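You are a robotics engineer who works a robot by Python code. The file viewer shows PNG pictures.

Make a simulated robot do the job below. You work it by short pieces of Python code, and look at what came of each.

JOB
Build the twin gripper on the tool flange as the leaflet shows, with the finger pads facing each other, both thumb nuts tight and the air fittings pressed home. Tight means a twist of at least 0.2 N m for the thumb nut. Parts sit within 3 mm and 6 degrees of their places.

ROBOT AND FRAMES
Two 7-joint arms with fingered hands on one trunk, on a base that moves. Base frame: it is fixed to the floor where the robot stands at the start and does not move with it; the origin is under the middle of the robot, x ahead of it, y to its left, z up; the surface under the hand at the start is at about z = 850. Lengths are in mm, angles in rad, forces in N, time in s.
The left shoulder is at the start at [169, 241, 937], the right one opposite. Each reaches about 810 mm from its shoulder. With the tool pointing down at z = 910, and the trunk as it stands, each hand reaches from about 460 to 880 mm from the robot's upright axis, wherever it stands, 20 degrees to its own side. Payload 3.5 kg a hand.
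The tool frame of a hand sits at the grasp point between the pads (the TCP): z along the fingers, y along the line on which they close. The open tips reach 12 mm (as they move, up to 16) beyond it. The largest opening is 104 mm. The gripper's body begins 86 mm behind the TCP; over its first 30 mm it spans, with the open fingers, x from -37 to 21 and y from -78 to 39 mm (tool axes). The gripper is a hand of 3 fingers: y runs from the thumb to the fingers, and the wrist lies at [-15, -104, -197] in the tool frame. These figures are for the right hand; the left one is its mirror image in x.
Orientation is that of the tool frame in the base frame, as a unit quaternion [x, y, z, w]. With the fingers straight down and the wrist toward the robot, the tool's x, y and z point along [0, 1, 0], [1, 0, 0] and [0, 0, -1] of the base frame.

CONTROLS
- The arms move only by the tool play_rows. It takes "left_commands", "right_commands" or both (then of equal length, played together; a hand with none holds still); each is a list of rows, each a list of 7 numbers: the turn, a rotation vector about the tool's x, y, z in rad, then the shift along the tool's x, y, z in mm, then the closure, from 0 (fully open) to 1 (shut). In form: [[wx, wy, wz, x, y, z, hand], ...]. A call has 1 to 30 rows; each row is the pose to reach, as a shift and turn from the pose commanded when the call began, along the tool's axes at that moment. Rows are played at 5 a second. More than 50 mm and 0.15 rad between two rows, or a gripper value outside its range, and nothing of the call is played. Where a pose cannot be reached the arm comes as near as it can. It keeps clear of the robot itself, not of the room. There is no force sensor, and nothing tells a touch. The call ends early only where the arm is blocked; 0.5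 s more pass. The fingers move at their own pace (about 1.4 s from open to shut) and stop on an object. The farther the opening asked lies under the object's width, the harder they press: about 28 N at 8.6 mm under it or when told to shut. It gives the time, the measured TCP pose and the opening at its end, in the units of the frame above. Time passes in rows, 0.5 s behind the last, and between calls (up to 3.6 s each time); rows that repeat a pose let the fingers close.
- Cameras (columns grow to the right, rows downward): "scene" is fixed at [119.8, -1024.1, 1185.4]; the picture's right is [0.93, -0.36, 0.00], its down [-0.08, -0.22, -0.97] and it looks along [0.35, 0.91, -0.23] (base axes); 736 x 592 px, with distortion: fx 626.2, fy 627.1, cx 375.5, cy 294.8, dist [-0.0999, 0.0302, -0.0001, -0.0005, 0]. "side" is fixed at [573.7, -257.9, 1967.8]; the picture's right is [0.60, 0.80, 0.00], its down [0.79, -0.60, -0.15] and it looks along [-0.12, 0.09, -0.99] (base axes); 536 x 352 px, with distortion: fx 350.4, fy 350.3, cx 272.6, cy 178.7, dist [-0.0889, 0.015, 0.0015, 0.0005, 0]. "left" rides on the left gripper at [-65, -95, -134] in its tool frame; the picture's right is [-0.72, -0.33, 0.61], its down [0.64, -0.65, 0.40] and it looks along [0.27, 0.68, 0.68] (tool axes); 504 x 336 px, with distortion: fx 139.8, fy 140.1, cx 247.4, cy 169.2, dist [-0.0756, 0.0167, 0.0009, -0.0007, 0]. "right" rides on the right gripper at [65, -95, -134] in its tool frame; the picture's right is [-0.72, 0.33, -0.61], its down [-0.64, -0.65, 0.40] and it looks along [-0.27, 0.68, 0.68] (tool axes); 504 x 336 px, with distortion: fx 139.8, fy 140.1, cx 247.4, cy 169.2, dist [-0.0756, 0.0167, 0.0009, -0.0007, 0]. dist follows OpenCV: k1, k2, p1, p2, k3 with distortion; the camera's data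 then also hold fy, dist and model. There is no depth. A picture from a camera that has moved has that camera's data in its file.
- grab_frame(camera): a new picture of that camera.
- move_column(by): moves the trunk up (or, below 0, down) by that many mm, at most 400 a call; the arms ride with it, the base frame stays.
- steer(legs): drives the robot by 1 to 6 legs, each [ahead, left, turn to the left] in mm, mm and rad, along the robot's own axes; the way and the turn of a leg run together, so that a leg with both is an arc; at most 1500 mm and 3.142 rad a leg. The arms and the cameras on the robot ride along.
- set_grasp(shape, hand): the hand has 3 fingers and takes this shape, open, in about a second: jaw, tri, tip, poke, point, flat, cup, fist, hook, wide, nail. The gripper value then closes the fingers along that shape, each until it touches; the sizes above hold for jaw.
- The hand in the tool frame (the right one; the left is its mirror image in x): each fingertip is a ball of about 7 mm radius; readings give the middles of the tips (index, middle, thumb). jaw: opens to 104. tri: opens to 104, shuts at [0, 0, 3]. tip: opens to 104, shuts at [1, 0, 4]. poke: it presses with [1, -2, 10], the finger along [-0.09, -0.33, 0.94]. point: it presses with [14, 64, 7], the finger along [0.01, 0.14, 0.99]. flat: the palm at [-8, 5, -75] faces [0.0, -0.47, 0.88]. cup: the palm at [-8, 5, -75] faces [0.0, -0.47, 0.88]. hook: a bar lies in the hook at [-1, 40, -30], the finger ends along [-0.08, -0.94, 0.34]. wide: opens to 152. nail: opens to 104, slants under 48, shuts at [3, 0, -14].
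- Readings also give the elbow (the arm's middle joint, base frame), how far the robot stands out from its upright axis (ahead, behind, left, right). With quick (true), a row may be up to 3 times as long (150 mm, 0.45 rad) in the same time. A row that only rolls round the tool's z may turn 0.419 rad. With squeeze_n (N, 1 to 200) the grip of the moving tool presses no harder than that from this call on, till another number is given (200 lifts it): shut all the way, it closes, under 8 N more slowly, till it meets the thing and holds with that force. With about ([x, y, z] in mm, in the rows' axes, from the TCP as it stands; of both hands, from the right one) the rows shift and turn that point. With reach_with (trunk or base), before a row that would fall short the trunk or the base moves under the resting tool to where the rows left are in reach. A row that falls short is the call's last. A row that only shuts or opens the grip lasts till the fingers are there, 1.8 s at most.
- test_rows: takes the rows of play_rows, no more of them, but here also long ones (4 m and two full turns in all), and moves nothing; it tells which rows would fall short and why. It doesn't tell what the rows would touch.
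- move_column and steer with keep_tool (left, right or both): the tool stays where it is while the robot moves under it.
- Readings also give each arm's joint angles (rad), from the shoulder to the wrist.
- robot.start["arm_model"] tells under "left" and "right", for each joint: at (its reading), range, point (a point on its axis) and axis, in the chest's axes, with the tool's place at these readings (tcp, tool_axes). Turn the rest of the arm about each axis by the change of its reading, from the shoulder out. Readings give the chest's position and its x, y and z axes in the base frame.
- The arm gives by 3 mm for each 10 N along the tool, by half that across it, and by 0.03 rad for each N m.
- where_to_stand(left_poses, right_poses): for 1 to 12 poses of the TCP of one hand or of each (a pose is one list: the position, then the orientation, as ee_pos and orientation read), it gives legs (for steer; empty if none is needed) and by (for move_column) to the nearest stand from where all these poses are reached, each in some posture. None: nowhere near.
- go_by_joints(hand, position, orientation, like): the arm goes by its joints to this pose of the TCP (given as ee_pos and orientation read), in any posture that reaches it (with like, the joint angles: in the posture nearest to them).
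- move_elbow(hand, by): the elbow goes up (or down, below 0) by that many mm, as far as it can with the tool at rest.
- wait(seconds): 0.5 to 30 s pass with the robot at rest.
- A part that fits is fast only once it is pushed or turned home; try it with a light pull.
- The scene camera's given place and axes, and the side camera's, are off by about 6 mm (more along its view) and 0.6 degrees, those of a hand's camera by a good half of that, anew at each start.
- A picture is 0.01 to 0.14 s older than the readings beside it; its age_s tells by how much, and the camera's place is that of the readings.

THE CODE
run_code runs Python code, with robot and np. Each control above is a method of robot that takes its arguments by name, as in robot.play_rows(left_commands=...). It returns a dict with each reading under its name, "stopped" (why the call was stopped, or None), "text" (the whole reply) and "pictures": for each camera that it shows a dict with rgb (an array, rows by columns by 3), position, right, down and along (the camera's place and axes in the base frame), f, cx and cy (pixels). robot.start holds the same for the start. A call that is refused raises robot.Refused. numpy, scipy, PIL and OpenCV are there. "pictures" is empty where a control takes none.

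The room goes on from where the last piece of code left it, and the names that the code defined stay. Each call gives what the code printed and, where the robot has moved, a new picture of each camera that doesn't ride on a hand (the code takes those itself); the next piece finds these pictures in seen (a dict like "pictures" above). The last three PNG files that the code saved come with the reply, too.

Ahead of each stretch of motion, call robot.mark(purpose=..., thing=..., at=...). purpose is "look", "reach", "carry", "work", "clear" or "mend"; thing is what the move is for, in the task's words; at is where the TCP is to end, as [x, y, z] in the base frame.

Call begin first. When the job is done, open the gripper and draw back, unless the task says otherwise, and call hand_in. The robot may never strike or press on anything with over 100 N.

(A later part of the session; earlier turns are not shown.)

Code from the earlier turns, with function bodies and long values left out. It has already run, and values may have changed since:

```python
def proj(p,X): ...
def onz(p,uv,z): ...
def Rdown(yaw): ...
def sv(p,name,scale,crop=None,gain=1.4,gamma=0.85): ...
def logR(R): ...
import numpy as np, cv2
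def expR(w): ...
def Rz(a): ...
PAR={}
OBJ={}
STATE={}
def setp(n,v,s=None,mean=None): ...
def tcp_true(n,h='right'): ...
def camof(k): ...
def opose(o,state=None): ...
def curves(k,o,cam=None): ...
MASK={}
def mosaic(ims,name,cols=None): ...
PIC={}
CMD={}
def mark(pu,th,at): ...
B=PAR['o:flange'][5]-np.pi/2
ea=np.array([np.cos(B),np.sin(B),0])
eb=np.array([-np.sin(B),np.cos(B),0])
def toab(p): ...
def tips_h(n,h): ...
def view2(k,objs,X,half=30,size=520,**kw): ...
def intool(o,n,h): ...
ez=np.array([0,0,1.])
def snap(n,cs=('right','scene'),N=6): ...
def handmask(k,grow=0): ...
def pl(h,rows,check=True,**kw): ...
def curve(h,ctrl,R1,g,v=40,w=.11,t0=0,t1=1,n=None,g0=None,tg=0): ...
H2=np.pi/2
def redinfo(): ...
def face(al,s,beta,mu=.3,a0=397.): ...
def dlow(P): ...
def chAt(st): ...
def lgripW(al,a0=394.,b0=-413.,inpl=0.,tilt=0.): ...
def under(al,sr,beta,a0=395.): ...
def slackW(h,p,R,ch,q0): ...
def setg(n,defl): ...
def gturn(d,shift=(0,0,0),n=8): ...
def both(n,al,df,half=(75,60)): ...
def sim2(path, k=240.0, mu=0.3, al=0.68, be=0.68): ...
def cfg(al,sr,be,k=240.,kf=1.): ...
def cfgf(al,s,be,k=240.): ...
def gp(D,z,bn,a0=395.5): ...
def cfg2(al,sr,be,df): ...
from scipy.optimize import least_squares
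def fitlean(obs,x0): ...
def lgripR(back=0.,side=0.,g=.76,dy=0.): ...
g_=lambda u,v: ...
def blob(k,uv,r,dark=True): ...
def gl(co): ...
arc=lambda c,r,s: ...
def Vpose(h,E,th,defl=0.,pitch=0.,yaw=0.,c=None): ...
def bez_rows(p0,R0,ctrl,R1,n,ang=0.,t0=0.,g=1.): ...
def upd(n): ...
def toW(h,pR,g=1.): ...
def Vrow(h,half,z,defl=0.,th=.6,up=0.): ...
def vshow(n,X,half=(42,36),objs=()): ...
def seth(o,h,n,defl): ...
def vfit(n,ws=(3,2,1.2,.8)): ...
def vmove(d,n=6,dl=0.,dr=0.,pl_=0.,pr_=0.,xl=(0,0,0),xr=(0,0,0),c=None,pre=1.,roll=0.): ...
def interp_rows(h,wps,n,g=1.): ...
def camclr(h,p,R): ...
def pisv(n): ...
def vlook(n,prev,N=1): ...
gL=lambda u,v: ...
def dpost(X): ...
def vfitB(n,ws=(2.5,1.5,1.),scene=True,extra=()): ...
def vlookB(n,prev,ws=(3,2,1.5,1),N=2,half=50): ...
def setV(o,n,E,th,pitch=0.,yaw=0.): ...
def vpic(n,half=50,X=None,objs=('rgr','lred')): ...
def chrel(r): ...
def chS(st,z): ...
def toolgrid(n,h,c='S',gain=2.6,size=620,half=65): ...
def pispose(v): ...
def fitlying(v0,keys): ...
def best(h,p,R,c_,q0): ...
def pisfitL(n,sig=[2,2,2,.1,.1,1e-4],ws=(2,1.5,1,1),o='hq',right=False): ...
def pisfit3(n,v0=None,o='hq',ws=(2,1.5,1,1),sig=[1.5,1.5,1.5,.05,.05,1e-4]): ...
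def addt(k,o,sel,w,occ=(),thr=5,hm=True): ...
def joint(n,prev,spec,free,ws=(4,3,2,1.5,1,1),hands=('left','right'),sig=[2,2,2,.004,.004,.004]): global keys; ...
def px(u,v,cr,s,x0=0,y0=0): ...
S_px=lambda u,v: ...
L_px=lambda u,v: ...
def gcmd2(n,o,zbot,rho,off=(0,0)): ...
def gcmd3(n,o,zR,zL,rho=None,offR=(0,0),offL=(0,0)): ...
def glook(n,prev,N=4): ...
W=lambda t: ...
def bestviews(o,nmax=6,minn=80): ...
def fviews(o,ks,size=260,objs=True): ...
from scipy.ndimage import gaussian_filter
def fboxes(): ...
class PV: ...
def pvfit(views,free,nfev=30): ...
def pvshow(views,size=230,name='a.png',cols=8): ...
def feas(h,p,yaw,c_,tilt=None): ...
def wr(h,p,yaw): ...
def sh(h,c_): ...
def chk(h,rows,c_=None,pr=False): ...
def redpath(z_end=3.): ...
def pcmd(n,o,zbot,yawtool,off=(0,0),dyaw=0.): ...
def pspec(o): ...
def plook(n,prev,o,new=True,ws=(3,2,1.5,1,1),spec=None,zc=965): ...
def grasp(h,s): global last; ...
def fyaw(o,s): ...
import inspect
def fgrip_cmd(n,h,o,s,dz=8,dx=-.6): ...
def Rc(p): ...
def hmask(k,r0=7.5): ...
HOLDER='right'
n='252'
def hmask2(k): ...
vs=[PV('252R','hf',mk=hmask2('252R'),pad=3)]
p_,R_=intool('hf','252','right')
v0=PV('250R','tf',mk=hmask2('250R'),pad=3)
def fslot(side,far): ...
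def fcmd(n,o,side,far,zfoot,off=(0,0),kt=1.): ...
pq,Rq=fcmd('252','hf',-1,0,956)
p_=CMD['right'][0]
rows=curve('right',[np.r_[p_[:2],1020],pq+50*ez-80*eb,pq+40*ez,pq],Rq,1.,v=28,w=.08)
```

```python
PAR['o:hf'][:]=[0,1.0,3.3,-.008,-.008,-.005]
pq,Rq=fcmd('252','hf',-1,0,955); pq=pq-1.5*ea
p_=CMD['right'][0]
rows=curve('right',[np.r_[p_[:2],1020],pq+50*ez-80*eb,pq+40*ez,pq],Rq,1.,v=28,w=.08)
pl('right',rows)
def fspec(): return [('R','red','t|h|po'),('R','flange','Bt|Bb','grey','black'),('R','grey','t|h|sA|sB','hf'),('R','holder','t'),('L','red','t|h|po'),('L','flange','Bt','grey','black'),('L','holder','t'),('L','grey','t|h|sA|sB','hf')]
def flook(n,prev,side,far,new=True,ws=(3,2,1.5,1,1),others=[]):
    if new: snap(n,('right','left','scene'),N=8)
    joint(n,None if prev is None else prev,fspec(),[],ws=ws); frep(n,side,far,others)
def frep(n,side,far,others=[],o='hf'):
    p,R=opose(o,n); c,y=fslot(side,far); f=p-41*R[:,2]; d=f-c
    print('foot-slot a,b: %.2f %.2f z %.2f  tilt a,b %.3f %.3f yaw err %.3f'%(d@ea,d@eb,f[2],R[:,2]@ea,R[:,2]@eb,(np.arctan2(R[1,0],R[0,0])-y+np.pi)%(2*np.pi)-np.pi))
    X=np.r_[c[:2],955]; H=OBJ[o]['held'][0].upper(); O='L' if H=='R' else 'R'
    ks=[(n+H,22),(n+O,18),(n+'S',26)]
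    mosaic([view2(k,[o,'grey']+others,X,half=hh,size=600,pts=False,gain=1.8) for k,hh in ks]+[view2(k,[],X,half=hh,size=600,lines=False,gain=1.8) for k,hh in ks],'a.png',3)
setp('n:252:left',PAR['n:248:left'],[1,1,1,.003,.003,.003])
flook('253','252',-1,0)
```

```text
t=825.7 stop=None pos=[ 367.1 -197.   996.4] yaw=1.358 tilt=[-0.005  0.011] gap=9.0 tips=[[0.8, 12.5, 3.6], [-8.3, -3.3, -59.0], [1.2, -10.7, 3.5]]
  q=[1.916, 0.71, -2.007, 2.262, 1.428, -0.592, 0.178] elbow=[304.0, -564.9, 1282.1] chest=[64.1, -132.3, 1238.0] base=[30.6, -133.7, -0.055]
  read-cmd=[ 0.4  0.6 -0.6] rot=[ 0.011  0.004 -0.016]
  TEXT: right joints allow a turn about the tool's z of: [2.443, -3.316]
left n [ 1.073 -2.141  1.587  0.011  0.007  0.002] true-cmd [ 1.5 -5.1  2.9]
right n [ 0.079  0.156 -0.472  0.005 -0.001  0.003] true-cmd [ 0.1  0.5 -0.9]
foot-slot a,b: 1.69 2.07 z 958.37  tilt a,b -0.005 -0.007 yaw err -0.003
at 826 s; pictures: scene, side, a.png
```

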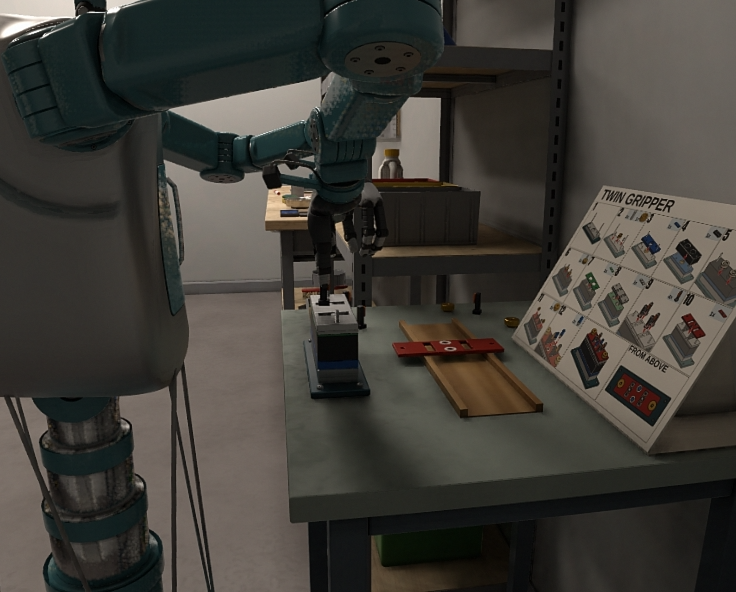

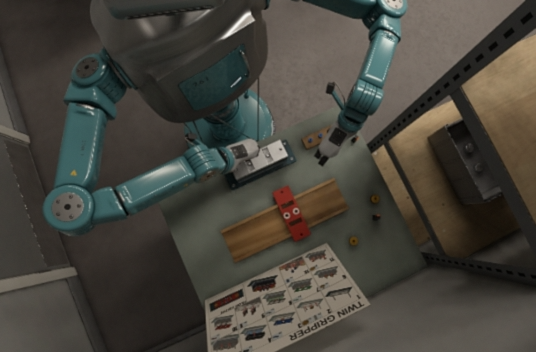

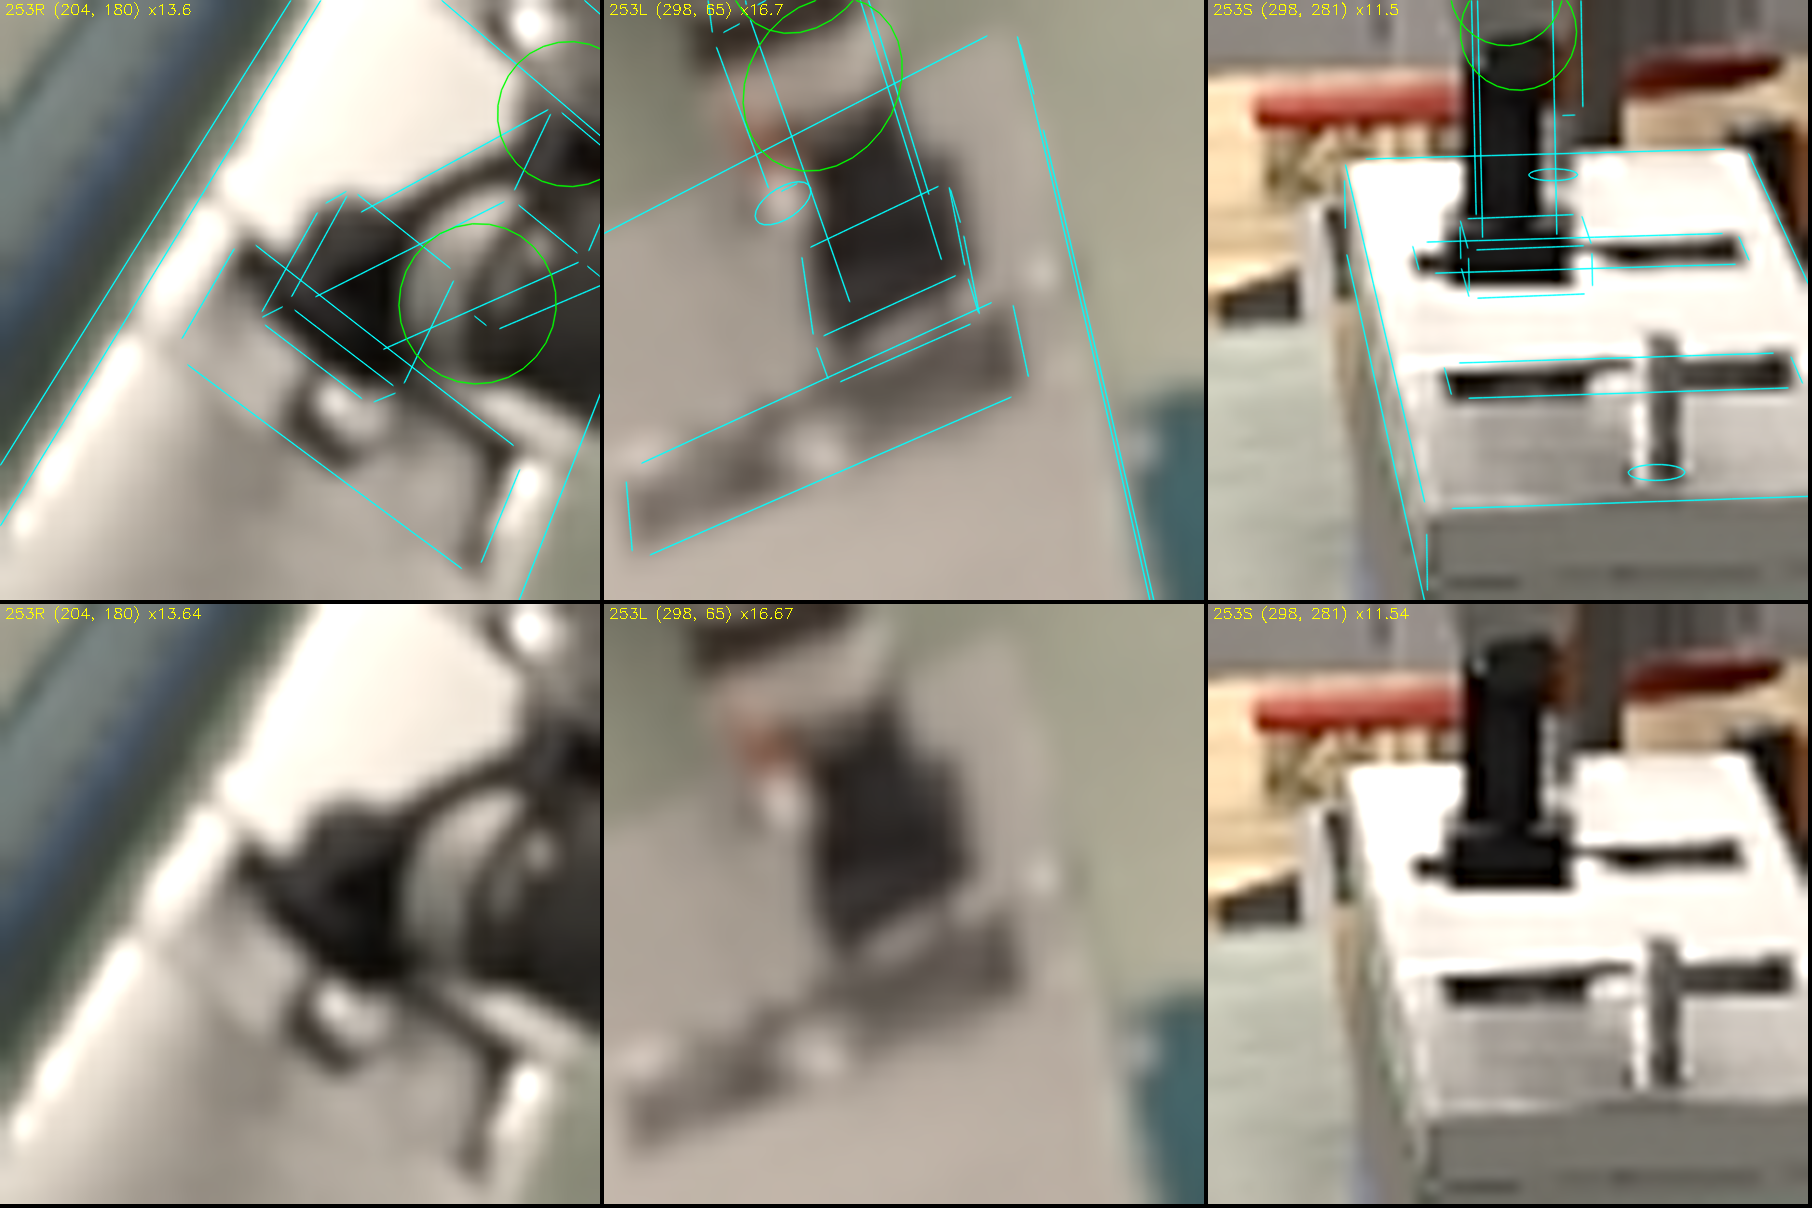

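```python
class PB(PV):
    def __init__(s,k,o,ref,zp=946.3,**kw):
        PV.__init__(s,k,o,**kw); x0,y0,x1,y1=s.cr; vv,uu=np.mgrid[y0:y1,x0:x1]; U=np.c_[uu.ravel(),vv.ravel()].astype(float)
        if k[-1]=='S': m=U
        else: m=proj(camof(ref),onz(camof(k),U,zp))
        m=m.reshape(s.h,s.w,2).astype(np.float32); s.bg=np.sqrt(np.clip(cv2.remap(PIC[ref]['f32'],m[...,0],m[...,1],cv2.INTER_CUBIC),0,255)/255.)
    def res(s,ret=False):
        Bs=s.basis(); out=[]; im=[]
        for j in range(3):
            A=np.concatenate([Bs[...,:9],Bs[...,9:]*s.P[...,:3]*s.bg[...,j:j+1]],2); a=A[s.ok]; y=s.im[...,j][s.ok]
            c0=np.r_[[.28]*6,[[.7,.48,.3][j]]*3,1,0,0]; lam=np.r_[[1.5]*9,[1e-2]*3]
            c=np.linalg.solve(a.T@a+np.diag(lam**2),a.T@y+lam**2*c0); im.append(A@c); out+= [a@c-y,(c-c0)*lam]
        if ret: return np.stack(im,2)
        return np.concatenate(out)/.04
def fv(n,refs,o='hf'):
    vs=[]
    for c,ref in refs.items():
        k=n+c; mk=hmask2(k); vs.append(PB(k,o,ref,mk=mk,pad=3))
    return vs
n='253'; vs=fv(n,{'S':'252S','L':'248L','R':'248R'})
for v in vs[:1]: v.ok[:int(v.h*.45)]=False
print(pvfit(vs,{'o:hf':[0,2,3,4,5]}),PAR['o:hf'].round(3))
pvshow(vs,300,cols=6,name='b.png'); frep(n,-1,0)
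```

```text
2229.2593911675335 [ 1.064  1.     4.652 -0.02   0.064 -0.086]
foot-slot a,b: -0.21 1.56 z 959.81  tilt a,b 0.068 0.005 yaw err -0.084
at 826 s; pictures: b.png, a.png
```

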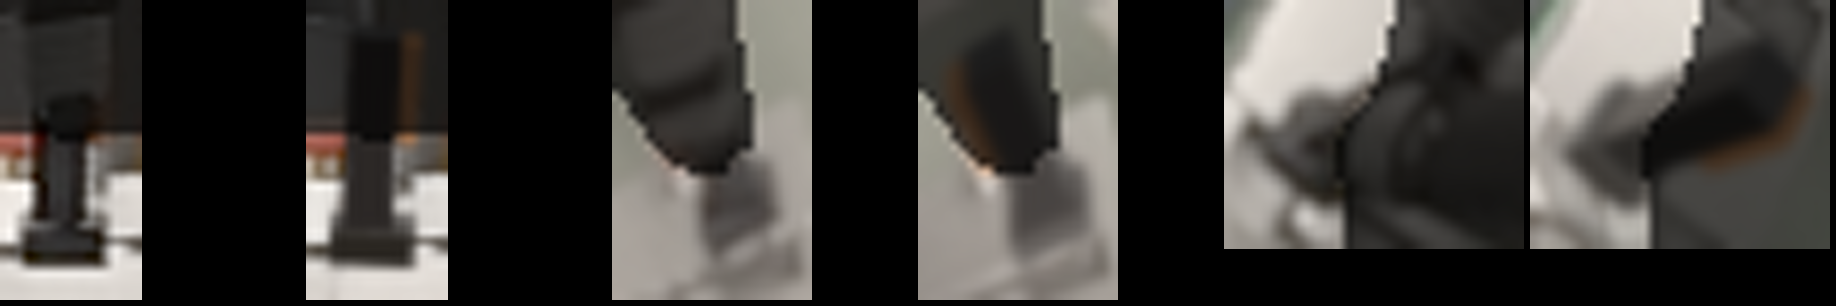

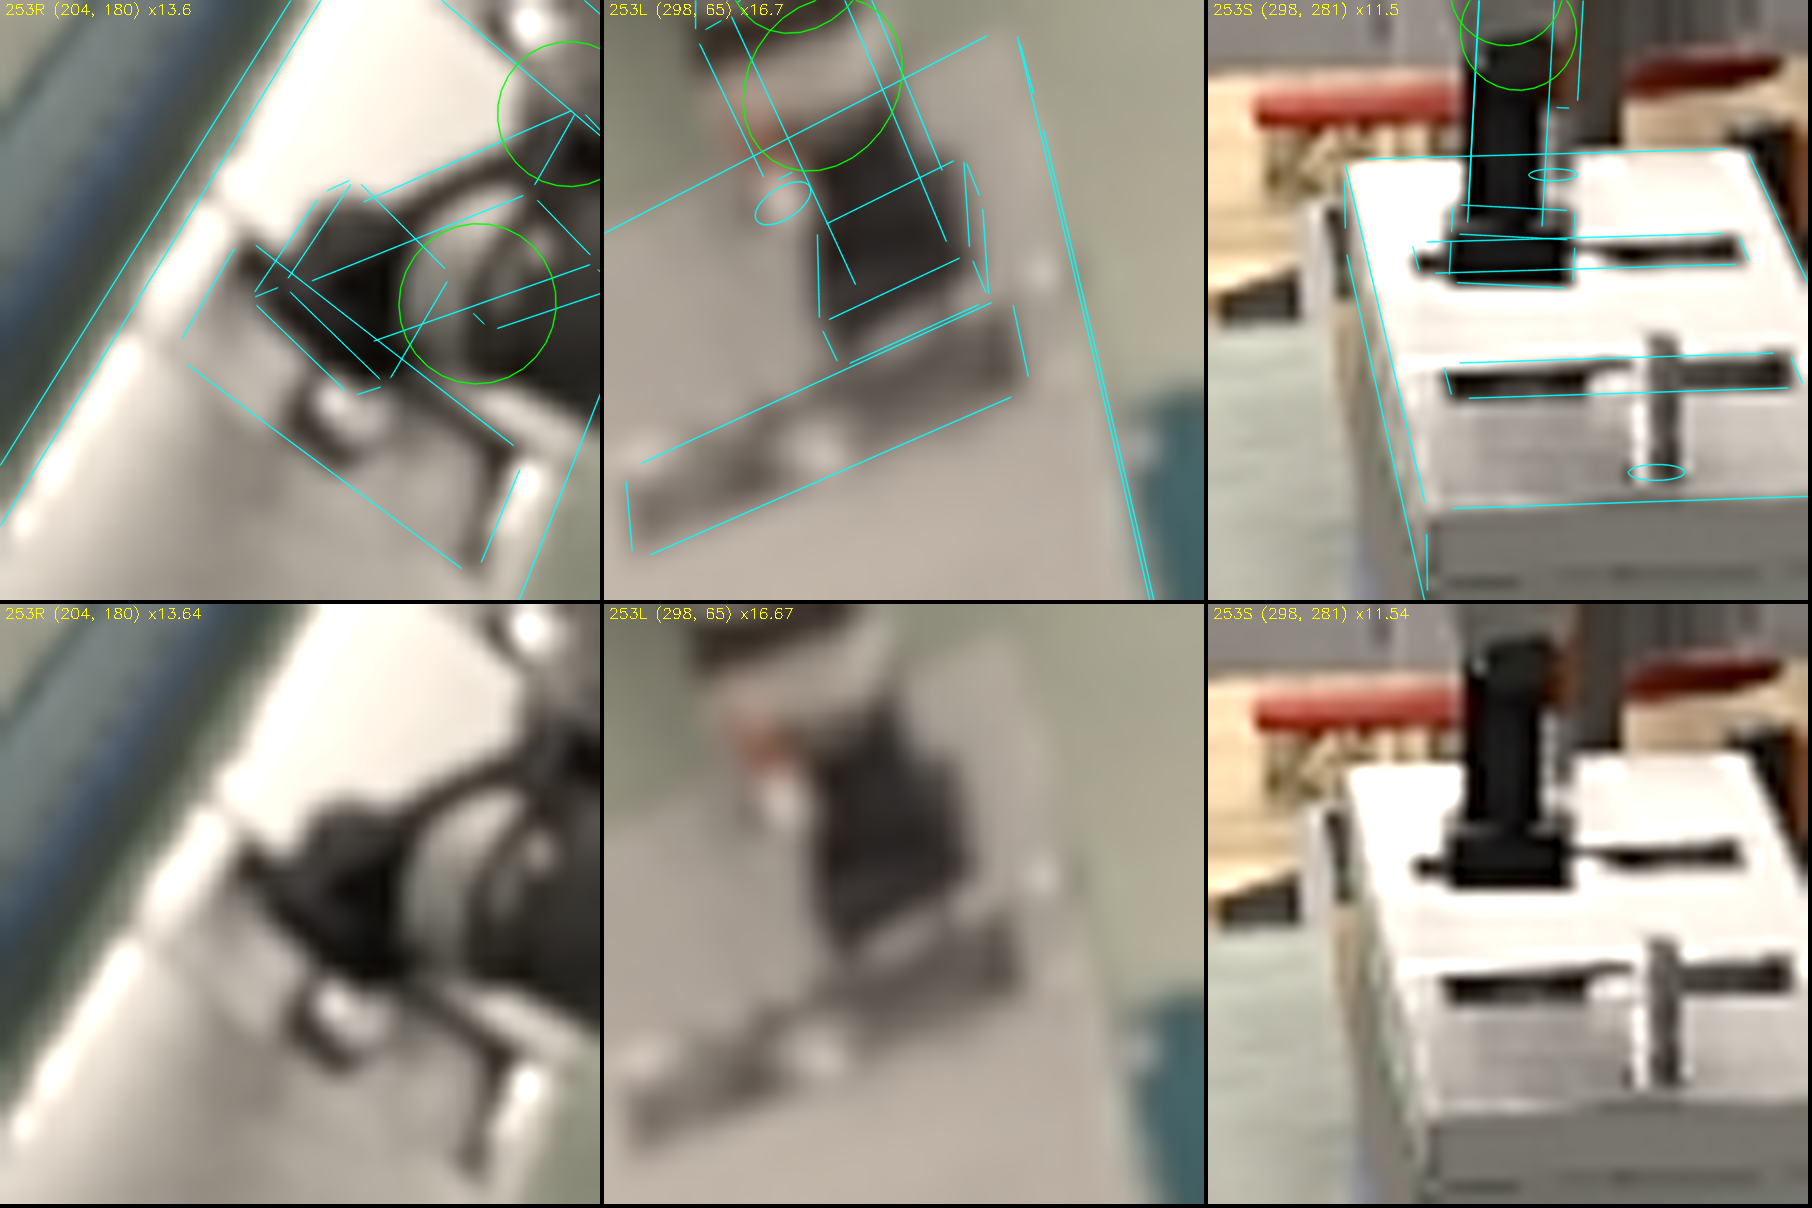

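```python
PSF={'S':[.55,0.,1.],'R':[.85,0.,1.],'L':[.85,0.,1.]}
class PR(PV):
    """raw-domain box renderer with sharpening; ref = background picture or None"""
    def __init__(s,k,o,ref=None,zp=946.3,**kw):
        PV.__init__(s,k,o,**kw); x0,y0,x1,y1=s.cr; s.raw=camof(k)['f32'][y0:y1,x0:x1]/255.; s.bg=None
        if ref:
            vv,uu=np.mgrid[y0:y1,x0:x1]; U=np.c_[uu.ravel(),vv.ravel()].astype(float)
            m=U if k[-1]=='S' else proj(camof(ref),onz(camof(k),U,zp))
            m=m.reshape(s.h,s.w,2).astype(np.float32); s.bg=cv2.remap(PIC[ref]['f32'],m[...,0],m[...,1],cv2.INTER_CUBIC)/255.
    def res(s,ret=False):
        sg,kk,gm=PSF[s.k[-1]]; s.sig=sg; Bs=s.basis(); Bs=Bs+kk*(Bs-gaussian_filter(Bs,(1.2,1.2,0),mode='nearest')); out=[]; im=[]; Y=np.clip(s.raw,0,1)**gm
        for j in range(3):
            A=np.concatenate([Bs[...,:9],Bs[...,9:]*(s.P if s.bg is None else s.P[...,:3]*np.clip(s.bg[...,j:j+1],0,1)**gm)],2); a=A[s.ok]; y=Y[...,j][s.ok]; m=A.shape[2]-9
            c0=np.r_[np.r_[[.07]*6,[[.45,.2,.08][j]]*3]**gm,[0]*m]; lam=np.r_[[.8]*9,[1e-3]*m]
            c=np.linalg.solve(a.T@a+np.diag(lam**2),a.T@y+lam**2*c0); im.append(A@c); out+=[a@c-y,(c-c0)*lam]
        if ret: return np.sqrt(np.clip(np.stack(im,2),0,1)**(1/gm))
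        return np.concatenate(out)/(.02*gm*.3**(gm-1))
d0=PAR['d:finger'].copy()
for c,k,o in (('S','248S','f4'),('R','249R','f4'),('L','248L','f1')):
    PAR['o:tf']=PAR['o:'+o].copy(); HOLDER='right'
    mk=hmask(k) if k=='249R' else None
    if c=='L': handmask(k); mk=MASK[k]
    v=PR(k,'tf',mk=mk,pad=4)
    for gm in (1.,1.5,2.2):
        PSF[c]=[PSF[c][0],PSF[c][1],gm]
        for it in range(2):
            pvfit([v],{'o:tf':[0,1]},nfev=10)
            def f_(x): PSF[c][:2]=x; return v.res()
            r=least_squares(f_,PSF[c][:2],diff_step=None,x_scale=.1,loss='soft_l1',bounds=([.2,-.5],[2,3]),max_nfev=15); f_(r.x)
        rr=(v.res(True)**2-v.raw)[v.ok]; print(c,gm,np.round(PSF[c],2),'rms',(rr.std()*255).round(2),(PAR['o:tf']-PAR['o:'+o]).round(2))
```

```text
S 1.0 [0.56 0.29 1.  ] rms 9.42 [-0.65 -0.58  0.    0.    0.    0.  ]
S 1.5 [0.53 0.18 1.5 ] rms 9.68 [-0.74 -0.64  0.    0.    0.    0.  ]
S 2.2 [0.51 0.14 2.2 ] rms 10.58 [-0.84 -0.72  0.    0.    0.    0.  ]
R 1.0 [1.18 0.52 1.  ] rms 6.78 [-0.16 -1.38  0.    0.    0.    0.  ]
R 1.5 [1.03 0.37 1.5 ] rms 6.79 [-0.15 -1.24  0.    0.    0.    0.  ]
R 2.2 [0.97 0.49 2.2 ] rms 7.54 [-0.22 -0.99  0.    0.    0.    0.  ]
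L 1.0 [ 0.83 -0.5   1.  ] rms 4.64 [-1.02 -1.25  0.    0.    0.    0.  ]
L 1.5 [ 0.84 -0.5   1.5 ] rms 4.8 [-1.02 -1.25  0.    0.    0.    0.  ]
L 2.2 [ 0.8 -0.5  2.2] rms 6.64 [-0.84 -1.16  0.    0.    0.    0.  ]
at 826 s; pictures: none, as the robot has not moved
```

```python
PSF.update({'S':[.56,.29,1.],'R':[1.05,.35,1.],'L':[1.,0.,1.]})
def fv(n,refs,o='hf'):
    vs=[]
    for c,ref in refs.items():
        k=n+c; v=PR(k,o,ref,mk=hmask2(k),pad=3); vs.append(v)
    return vs
def fq(n,side,far,o='hf'):
    p,R=opose(o,n); c,y=fslot(side,far); f=p-41*R[:,2]; d=f-c
    return 'foot a,b: %.2f %.2f z %.2f  tilt a,b %.3f %.3f yaw %.3f'%(d@ea,d@eb,f[2],R[:,2]@ea,R[:,2]@eb,(np.arctan2(R[1,0],R[0,0])-y+np.pi)%(2*np.pi)-np.pi)
n='253'
for cs,fr in (('S',[0,2,4,5]),('L',[0,2,4,5]),('R',[3,4,5]),('SL',[0,2,3,4,5]),('SLR',[0,2,3,4,5])):
    PAR['o:hf'][:]=[0,1,4.6,-.008,.03,-.03]
    vs=fv(n,{c:{'S':'252S','L':'248L','R':'248R'}[c] for c in cs})
    print(cs,round(pvfit(vs,{'o:hf':fr})),PAR['o:hf'].round(3),fq(n,-1,0))
pvshow(vs,300,cols=6,name='b.png')
```

```text
S 653 [-0.093  1.     4.372 -0.008  0.042 -0.006] foot a,b: -0.44 2.05 z 959.48  tilt a,b 0.045 -0.006 yaw -0.003
L 1356 [ 6.937  1.     5.732 -0.008  0.209 -0.025] foot a,b: -0.22 2.02 z 961.70  tilt a,b 0.211 -0.005 yaw -0.022
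R 2230 [ 0.     1.     4.6   -0.027  0.009 -0.158] foot a,b: 0.99 1.28 z 959.68  tilt a,b 0.012 0.012 yaw -0.156
SL 2451 [ 0.178  1.     4.157  0.049  0.042 -0.017] foot a,b: -0.18 4.40 z 959.35  tilt a,b 0.045 -0.064 yaw -0.013
SLR 5127 [ 0.876  1.     4.492 -0.039  0.065 -0.028] foot a,b: -0.43 0.78 z 959.67  tilt a,b 0.068 0.025 yaw -0.026
at 826 s; pictures: b.png
```

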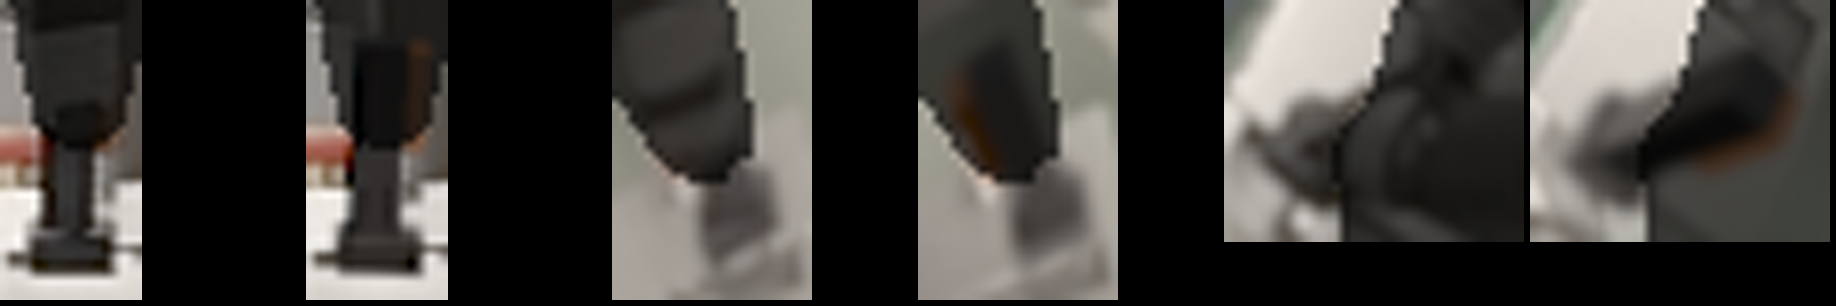

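```python
cr=(218,178,258,214)
ims=[sv(PIC[k],None,16,cr,g_,.6) for k,g_ in (('252R',1.7),('253R',1.3))]
ims.append(sv(PIC['253S'],None,16,(310,272,344,310),1.3,.6))
mosaic(ims,'a.png')
for y0 in (-.2,-.14,-.08,-.02,.04):
    PAR['o:hf'][:]=[0,1,4.4,-.008,.04,y0]; vs=fv('253',{'S':'252S'}); print(y0,round(pvfit(vs,{'o:hf':[0,2,4]})),fq('253',-1,0))
PAR['o:tf']=PAR['o:f4'].copy(); v=PR('248S','tf',pad=4); v2=PR('249R','tf',mk=hmask('249R'),pad=4)
PAR['d:finger']=d0.copy(); print(pvfit([v],{'o:tf':[0,2,5],'d:finger':[0,2,3]}),PAR['d:finger'].round(2),PAR['o:tf']-PAR['o:f4']); PAR['d:finger']=d0.copy()
```

```text
-0.2 737 foot a,b: -0.28 2.05 z 959.54  tilt a,b 0.044 -0.006 yaw -0.198
-0.14 713 foot a,b: -0.38 2.05 z 959.57  tilt a,b 0.039 -0.006 yaw -0.138
-0.08 865 foot a,b: -0.31 2.05 z 959.51  tilt a,b 0.044 -0.006 yaw -0.078
-0.02 654 foot a,b: -0.47 2.05 z 959.49  tilt a,b 0.048 -0.006 yaw -0.017
0.04 769 foot a,b: -0.32 2.05 z 959.48  tilt a,b 0.044 -0.006 yaw 0.043
2800.098373654509 [15.61 15.2   6.81  9.64 11.1  41.    3.5  10.5  18.   -1.1 ] [-0.188  0.    -0.481  0.     0.     0.029]
at 826 s; pictures: a.png
```

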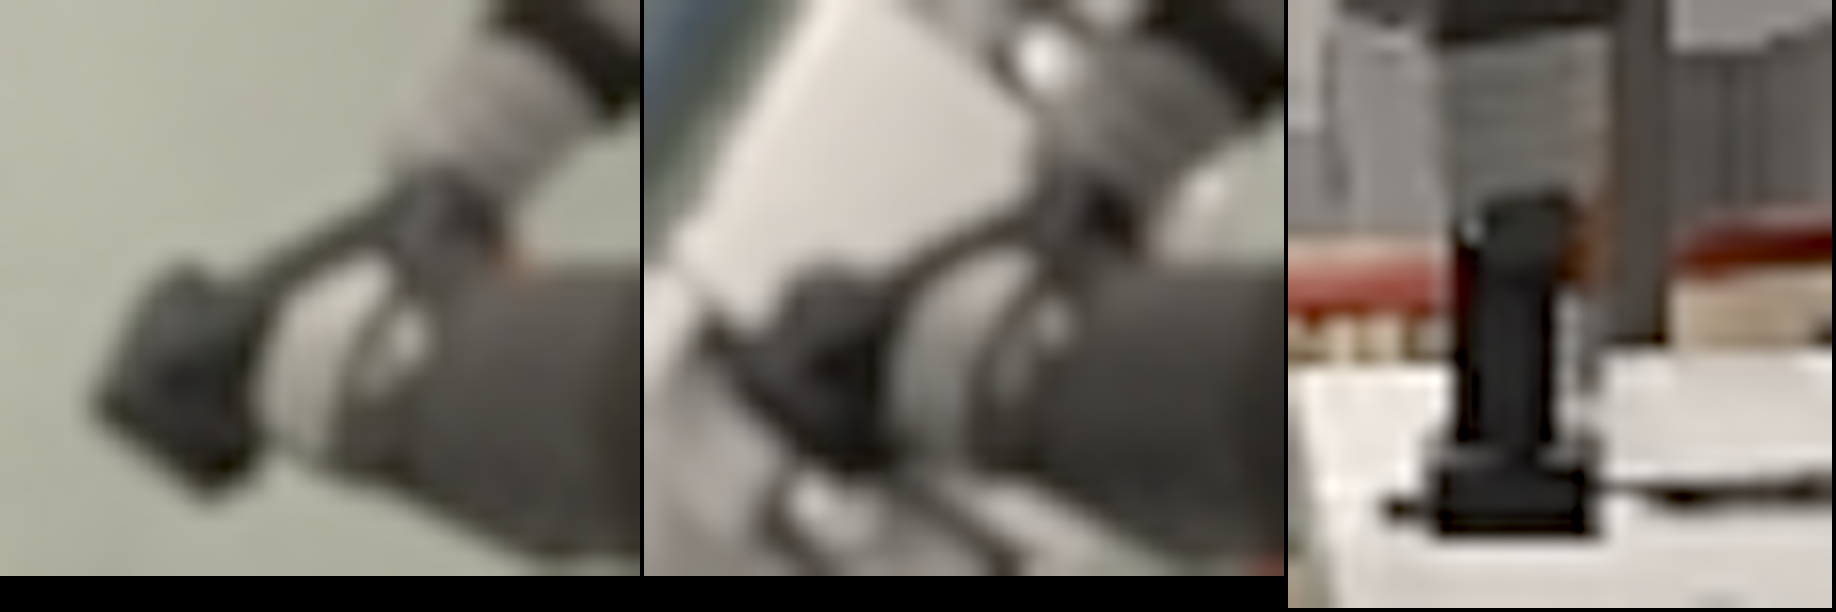

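```python
PAR['o:hf'][:]=[0,1,4.4,-.012,.04,-.08]; print(fq('253',-1,0))
pq,Rq=fcmd('253','hf',-1,0,949); 
pl('right',interp_rows('right',[(pq+3*ez,Rq),(pq,Rq)],4,g=1.))
flook('254','253',-1,0)
```

```text
foot a,b: -0.28 1.88 z 959.51  tilt a,b 0.043 -0.002 yaw -0.078
t=826.9 stop=None pos=[ 364.1 -198.3  986.8] yaw=1.441 tilt=[ 0.04  -0.005] gap=9.0 tips=[[0.8, 12.5, 3.6], [-8.3, -3.3, -59.0], [1.2, -10.7, 3.5]]
  q=[1.899, 0.703, -2.023, 2.265, 1.405, -0.583, 0.094] elbow=[306.4, -564.1, 1278.0] chest=[64.0, -132.5, 1238.0] base=[30.6, -133.7, -0.055]
  read-cmd=[-1.   0.7  0.3] rot=[ 0.004  0.002 -0.011]
  TEXT: right joints allow a turn about the tool's z of: [2.443, -3.316]
left n [ 1.285 -1.85   1.645  0.01   0.009  0.002] true-cmd [ 1.7 -5.   3.1]
right n [ 0.702 -1.146  0.035  0.006 -0.002  0.003] true-cmd [-0.9 -0.  -0.5]
foot-slot a,b: -0.72 -0.85 z 949.41  tilt a,b -0.003 0.004 yaw err 0.004
at 827 s; pictures: scene, side, a.png
```

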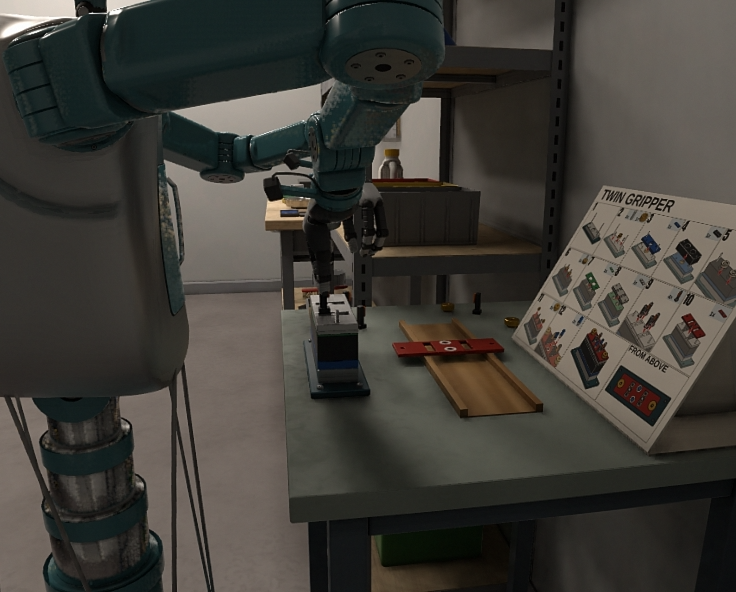

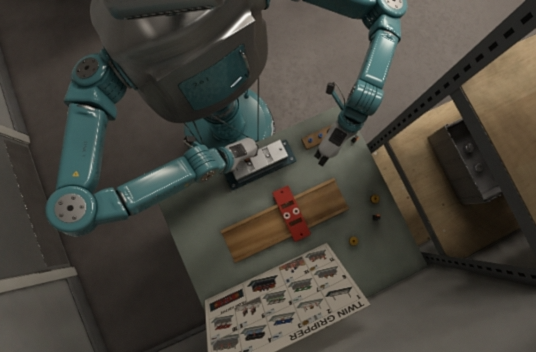

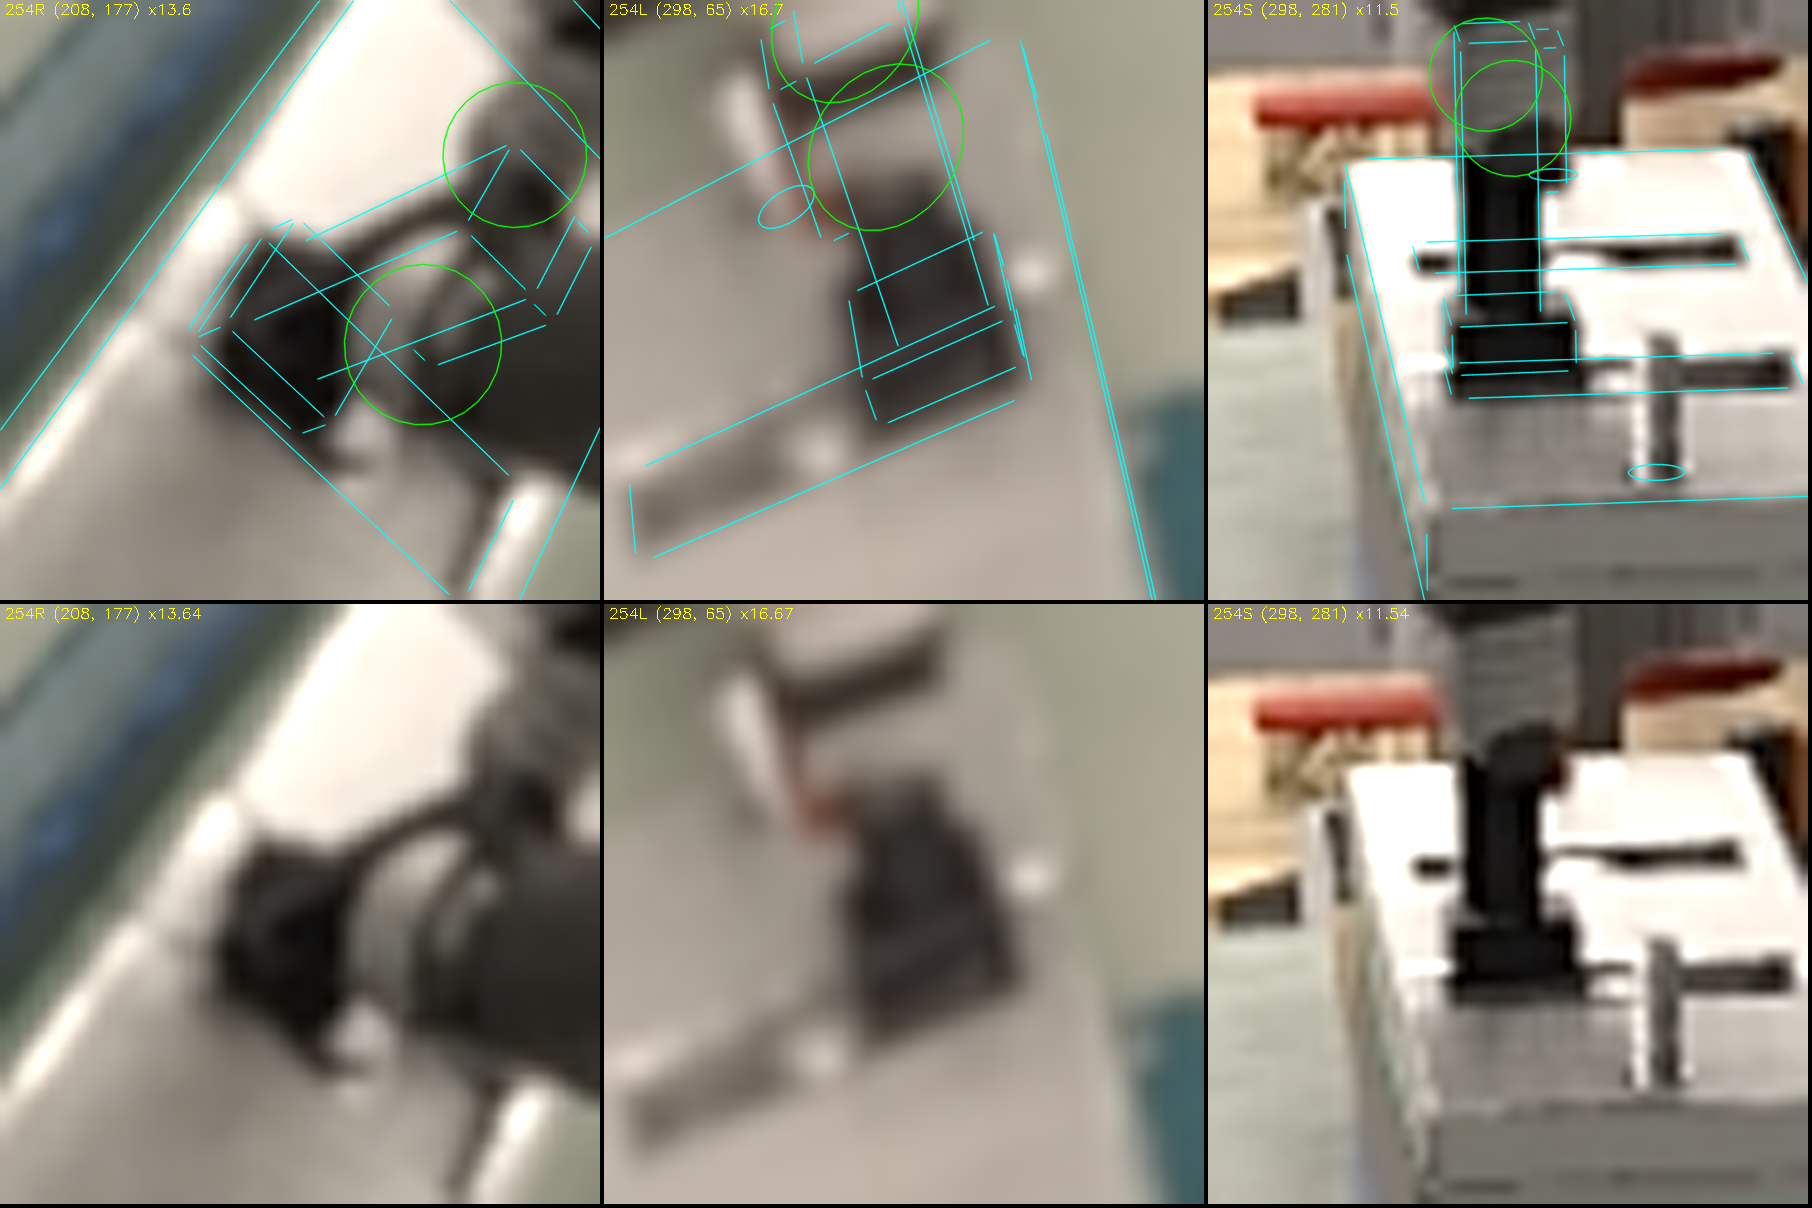

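```python
def prof(k,rows,x0,x1):
    a=PIC[k]['f32'][rows[0]:rows[1],x0:x1].mean((0,2)); return a.round().astype(int)
for k,r in (('253S',(296,298)),('254S',(297,299)),('254S',(304,306)),('253S',(304,305)),('254S',(310,312)),('252S',(310,312))): print(k,r,prof(k,r,315,335))
res_={}
for y0 in (-.2,-.14,-.08,-.02,.04):
    PAR['d:finger']=d0.copy(); PAR['o:hf'][:]=[0,1,4.4,-.012,.04,y0]; vs=fv('253',{'S':'252S'})+fv('254',{'S':'252S'})
    v=vs[1]; v.ok[312-v.cr[1]:]=False
    nn=PAR['n:254:right'].copy()
    c_=pvfit(vs,{'o:hf':[0,2,4],'d:finger':[0,3],'n:254:right':[0,2]}); print(y0,round(c_),PAR['d:finger'][[0,3]].round(2),fq('254',-1,0)); PAR['n:254:right'][:]=nn
PAR['d:finger']=d0.copy()
```

```text
253S (296, 298) [166 162 166 166 161  27   1   8   8   8   3  12  89  76  96 134 136 141 145 142]
254S (297, 299) [165 162 166 175  99  12   0   5   5   4   1  12  92  89 119 141 141 140 144 145]
254S (304, 306) [137  92  85  88  92  13   1   7   7   6   2  17 118 157 154 144 140 134 130 123]
253S (304, 305) [123  49  42  30   2   1   3   4   3   2   3   2   1   4  64 155 142 124 112  97]
254S (310, 312) [137 134 133  82  14   2   5   6   6   6   6   6   5   4  11  88 153 141 145 147]
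252S (310, 312) [139 134 135 135 137 139 141 142 142 144 146 145 149 149 151 153 147 143 151 151]
-0.2 1434 [15.81  9.92] foot a,b: -0.46 -0.84 z 949.20  tilt a,b 0.002 0.004 yaw -0.116
-0.14 1236 [15.97  9.99] foot a,b: -0.43 -0.81 z 949.49  tilt a,b -0.005 0.003 yaw -0.057
-0.08 1224 [15.47  9.74] foot a,b: -0.41 -0.78 z 949.35  tilt a,b -0.004 0.004 yaw 0.003
-0.02 1223 [14.97  9.09] foot a,b: -0.37 -0.76 z 949.44  tilt a,b -0.006 0.003 yaw 0.063
0.04 1330 [14.22  8.6 ] foot a,b: -0.40 -0.77 z 949.48  tilt a,b -0.001 0.004 yaw 0.124
at 827 s; pictures: none, as the robot has not moved
```

```python
PAR['o:hf'][:]=[0,1,4.4,-.012,.04,-.07]
p_,R_=CMD['right']; pq=p_+.4*ea+.55*eb
mark('work','finger into its pocket',pq-10*ez)
pl('right',[(pq-z*ez,R_,1.) for z in (.5,2,3.5,5,6.5)])
flook('255','254',-1,0)
```

```text
t=828.2 stop=None pos=[ 364.6 -197.6  981.4] yaw=1.443 tilt=[ 0.04  -0.001] gap=10.1 tips=[[0.8, 12.5, 3.6], [-8.3, -3.3, -59.0], [0.8, -9.9, 2.1]]
  q=[1.883, 0.698, -2.026, 2.258, 1.382, -0.578, 0.101] elbow=[308.1, -557.4, 1274.1] chest=[64.0, -132.3, 1238.0] base=[30.6, -133.7, -0.055]
  read-cmd=[-1.   1.   1.4] rot=[ 0.009  0.002 -0.009]
  TEXT: right joints allow a turn about the tool's z of: [2.443, 0.0]
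left n [ 1.372 -1.784  1.497  0.009  0.009  0.002] true-cmd [ 1.8 -4.7  2.8]
right n [ 0.52  -0.369 -0.181  0.004 -0.001  0.002] true-cmd [-0.3  0.9  0.6]
foot-slot a,b: 0.02 0.68 z 944.05  tilt a,b -0.002 0.004 yaw err 0.013
at 828 s; pictures: scene, side, a.png
```

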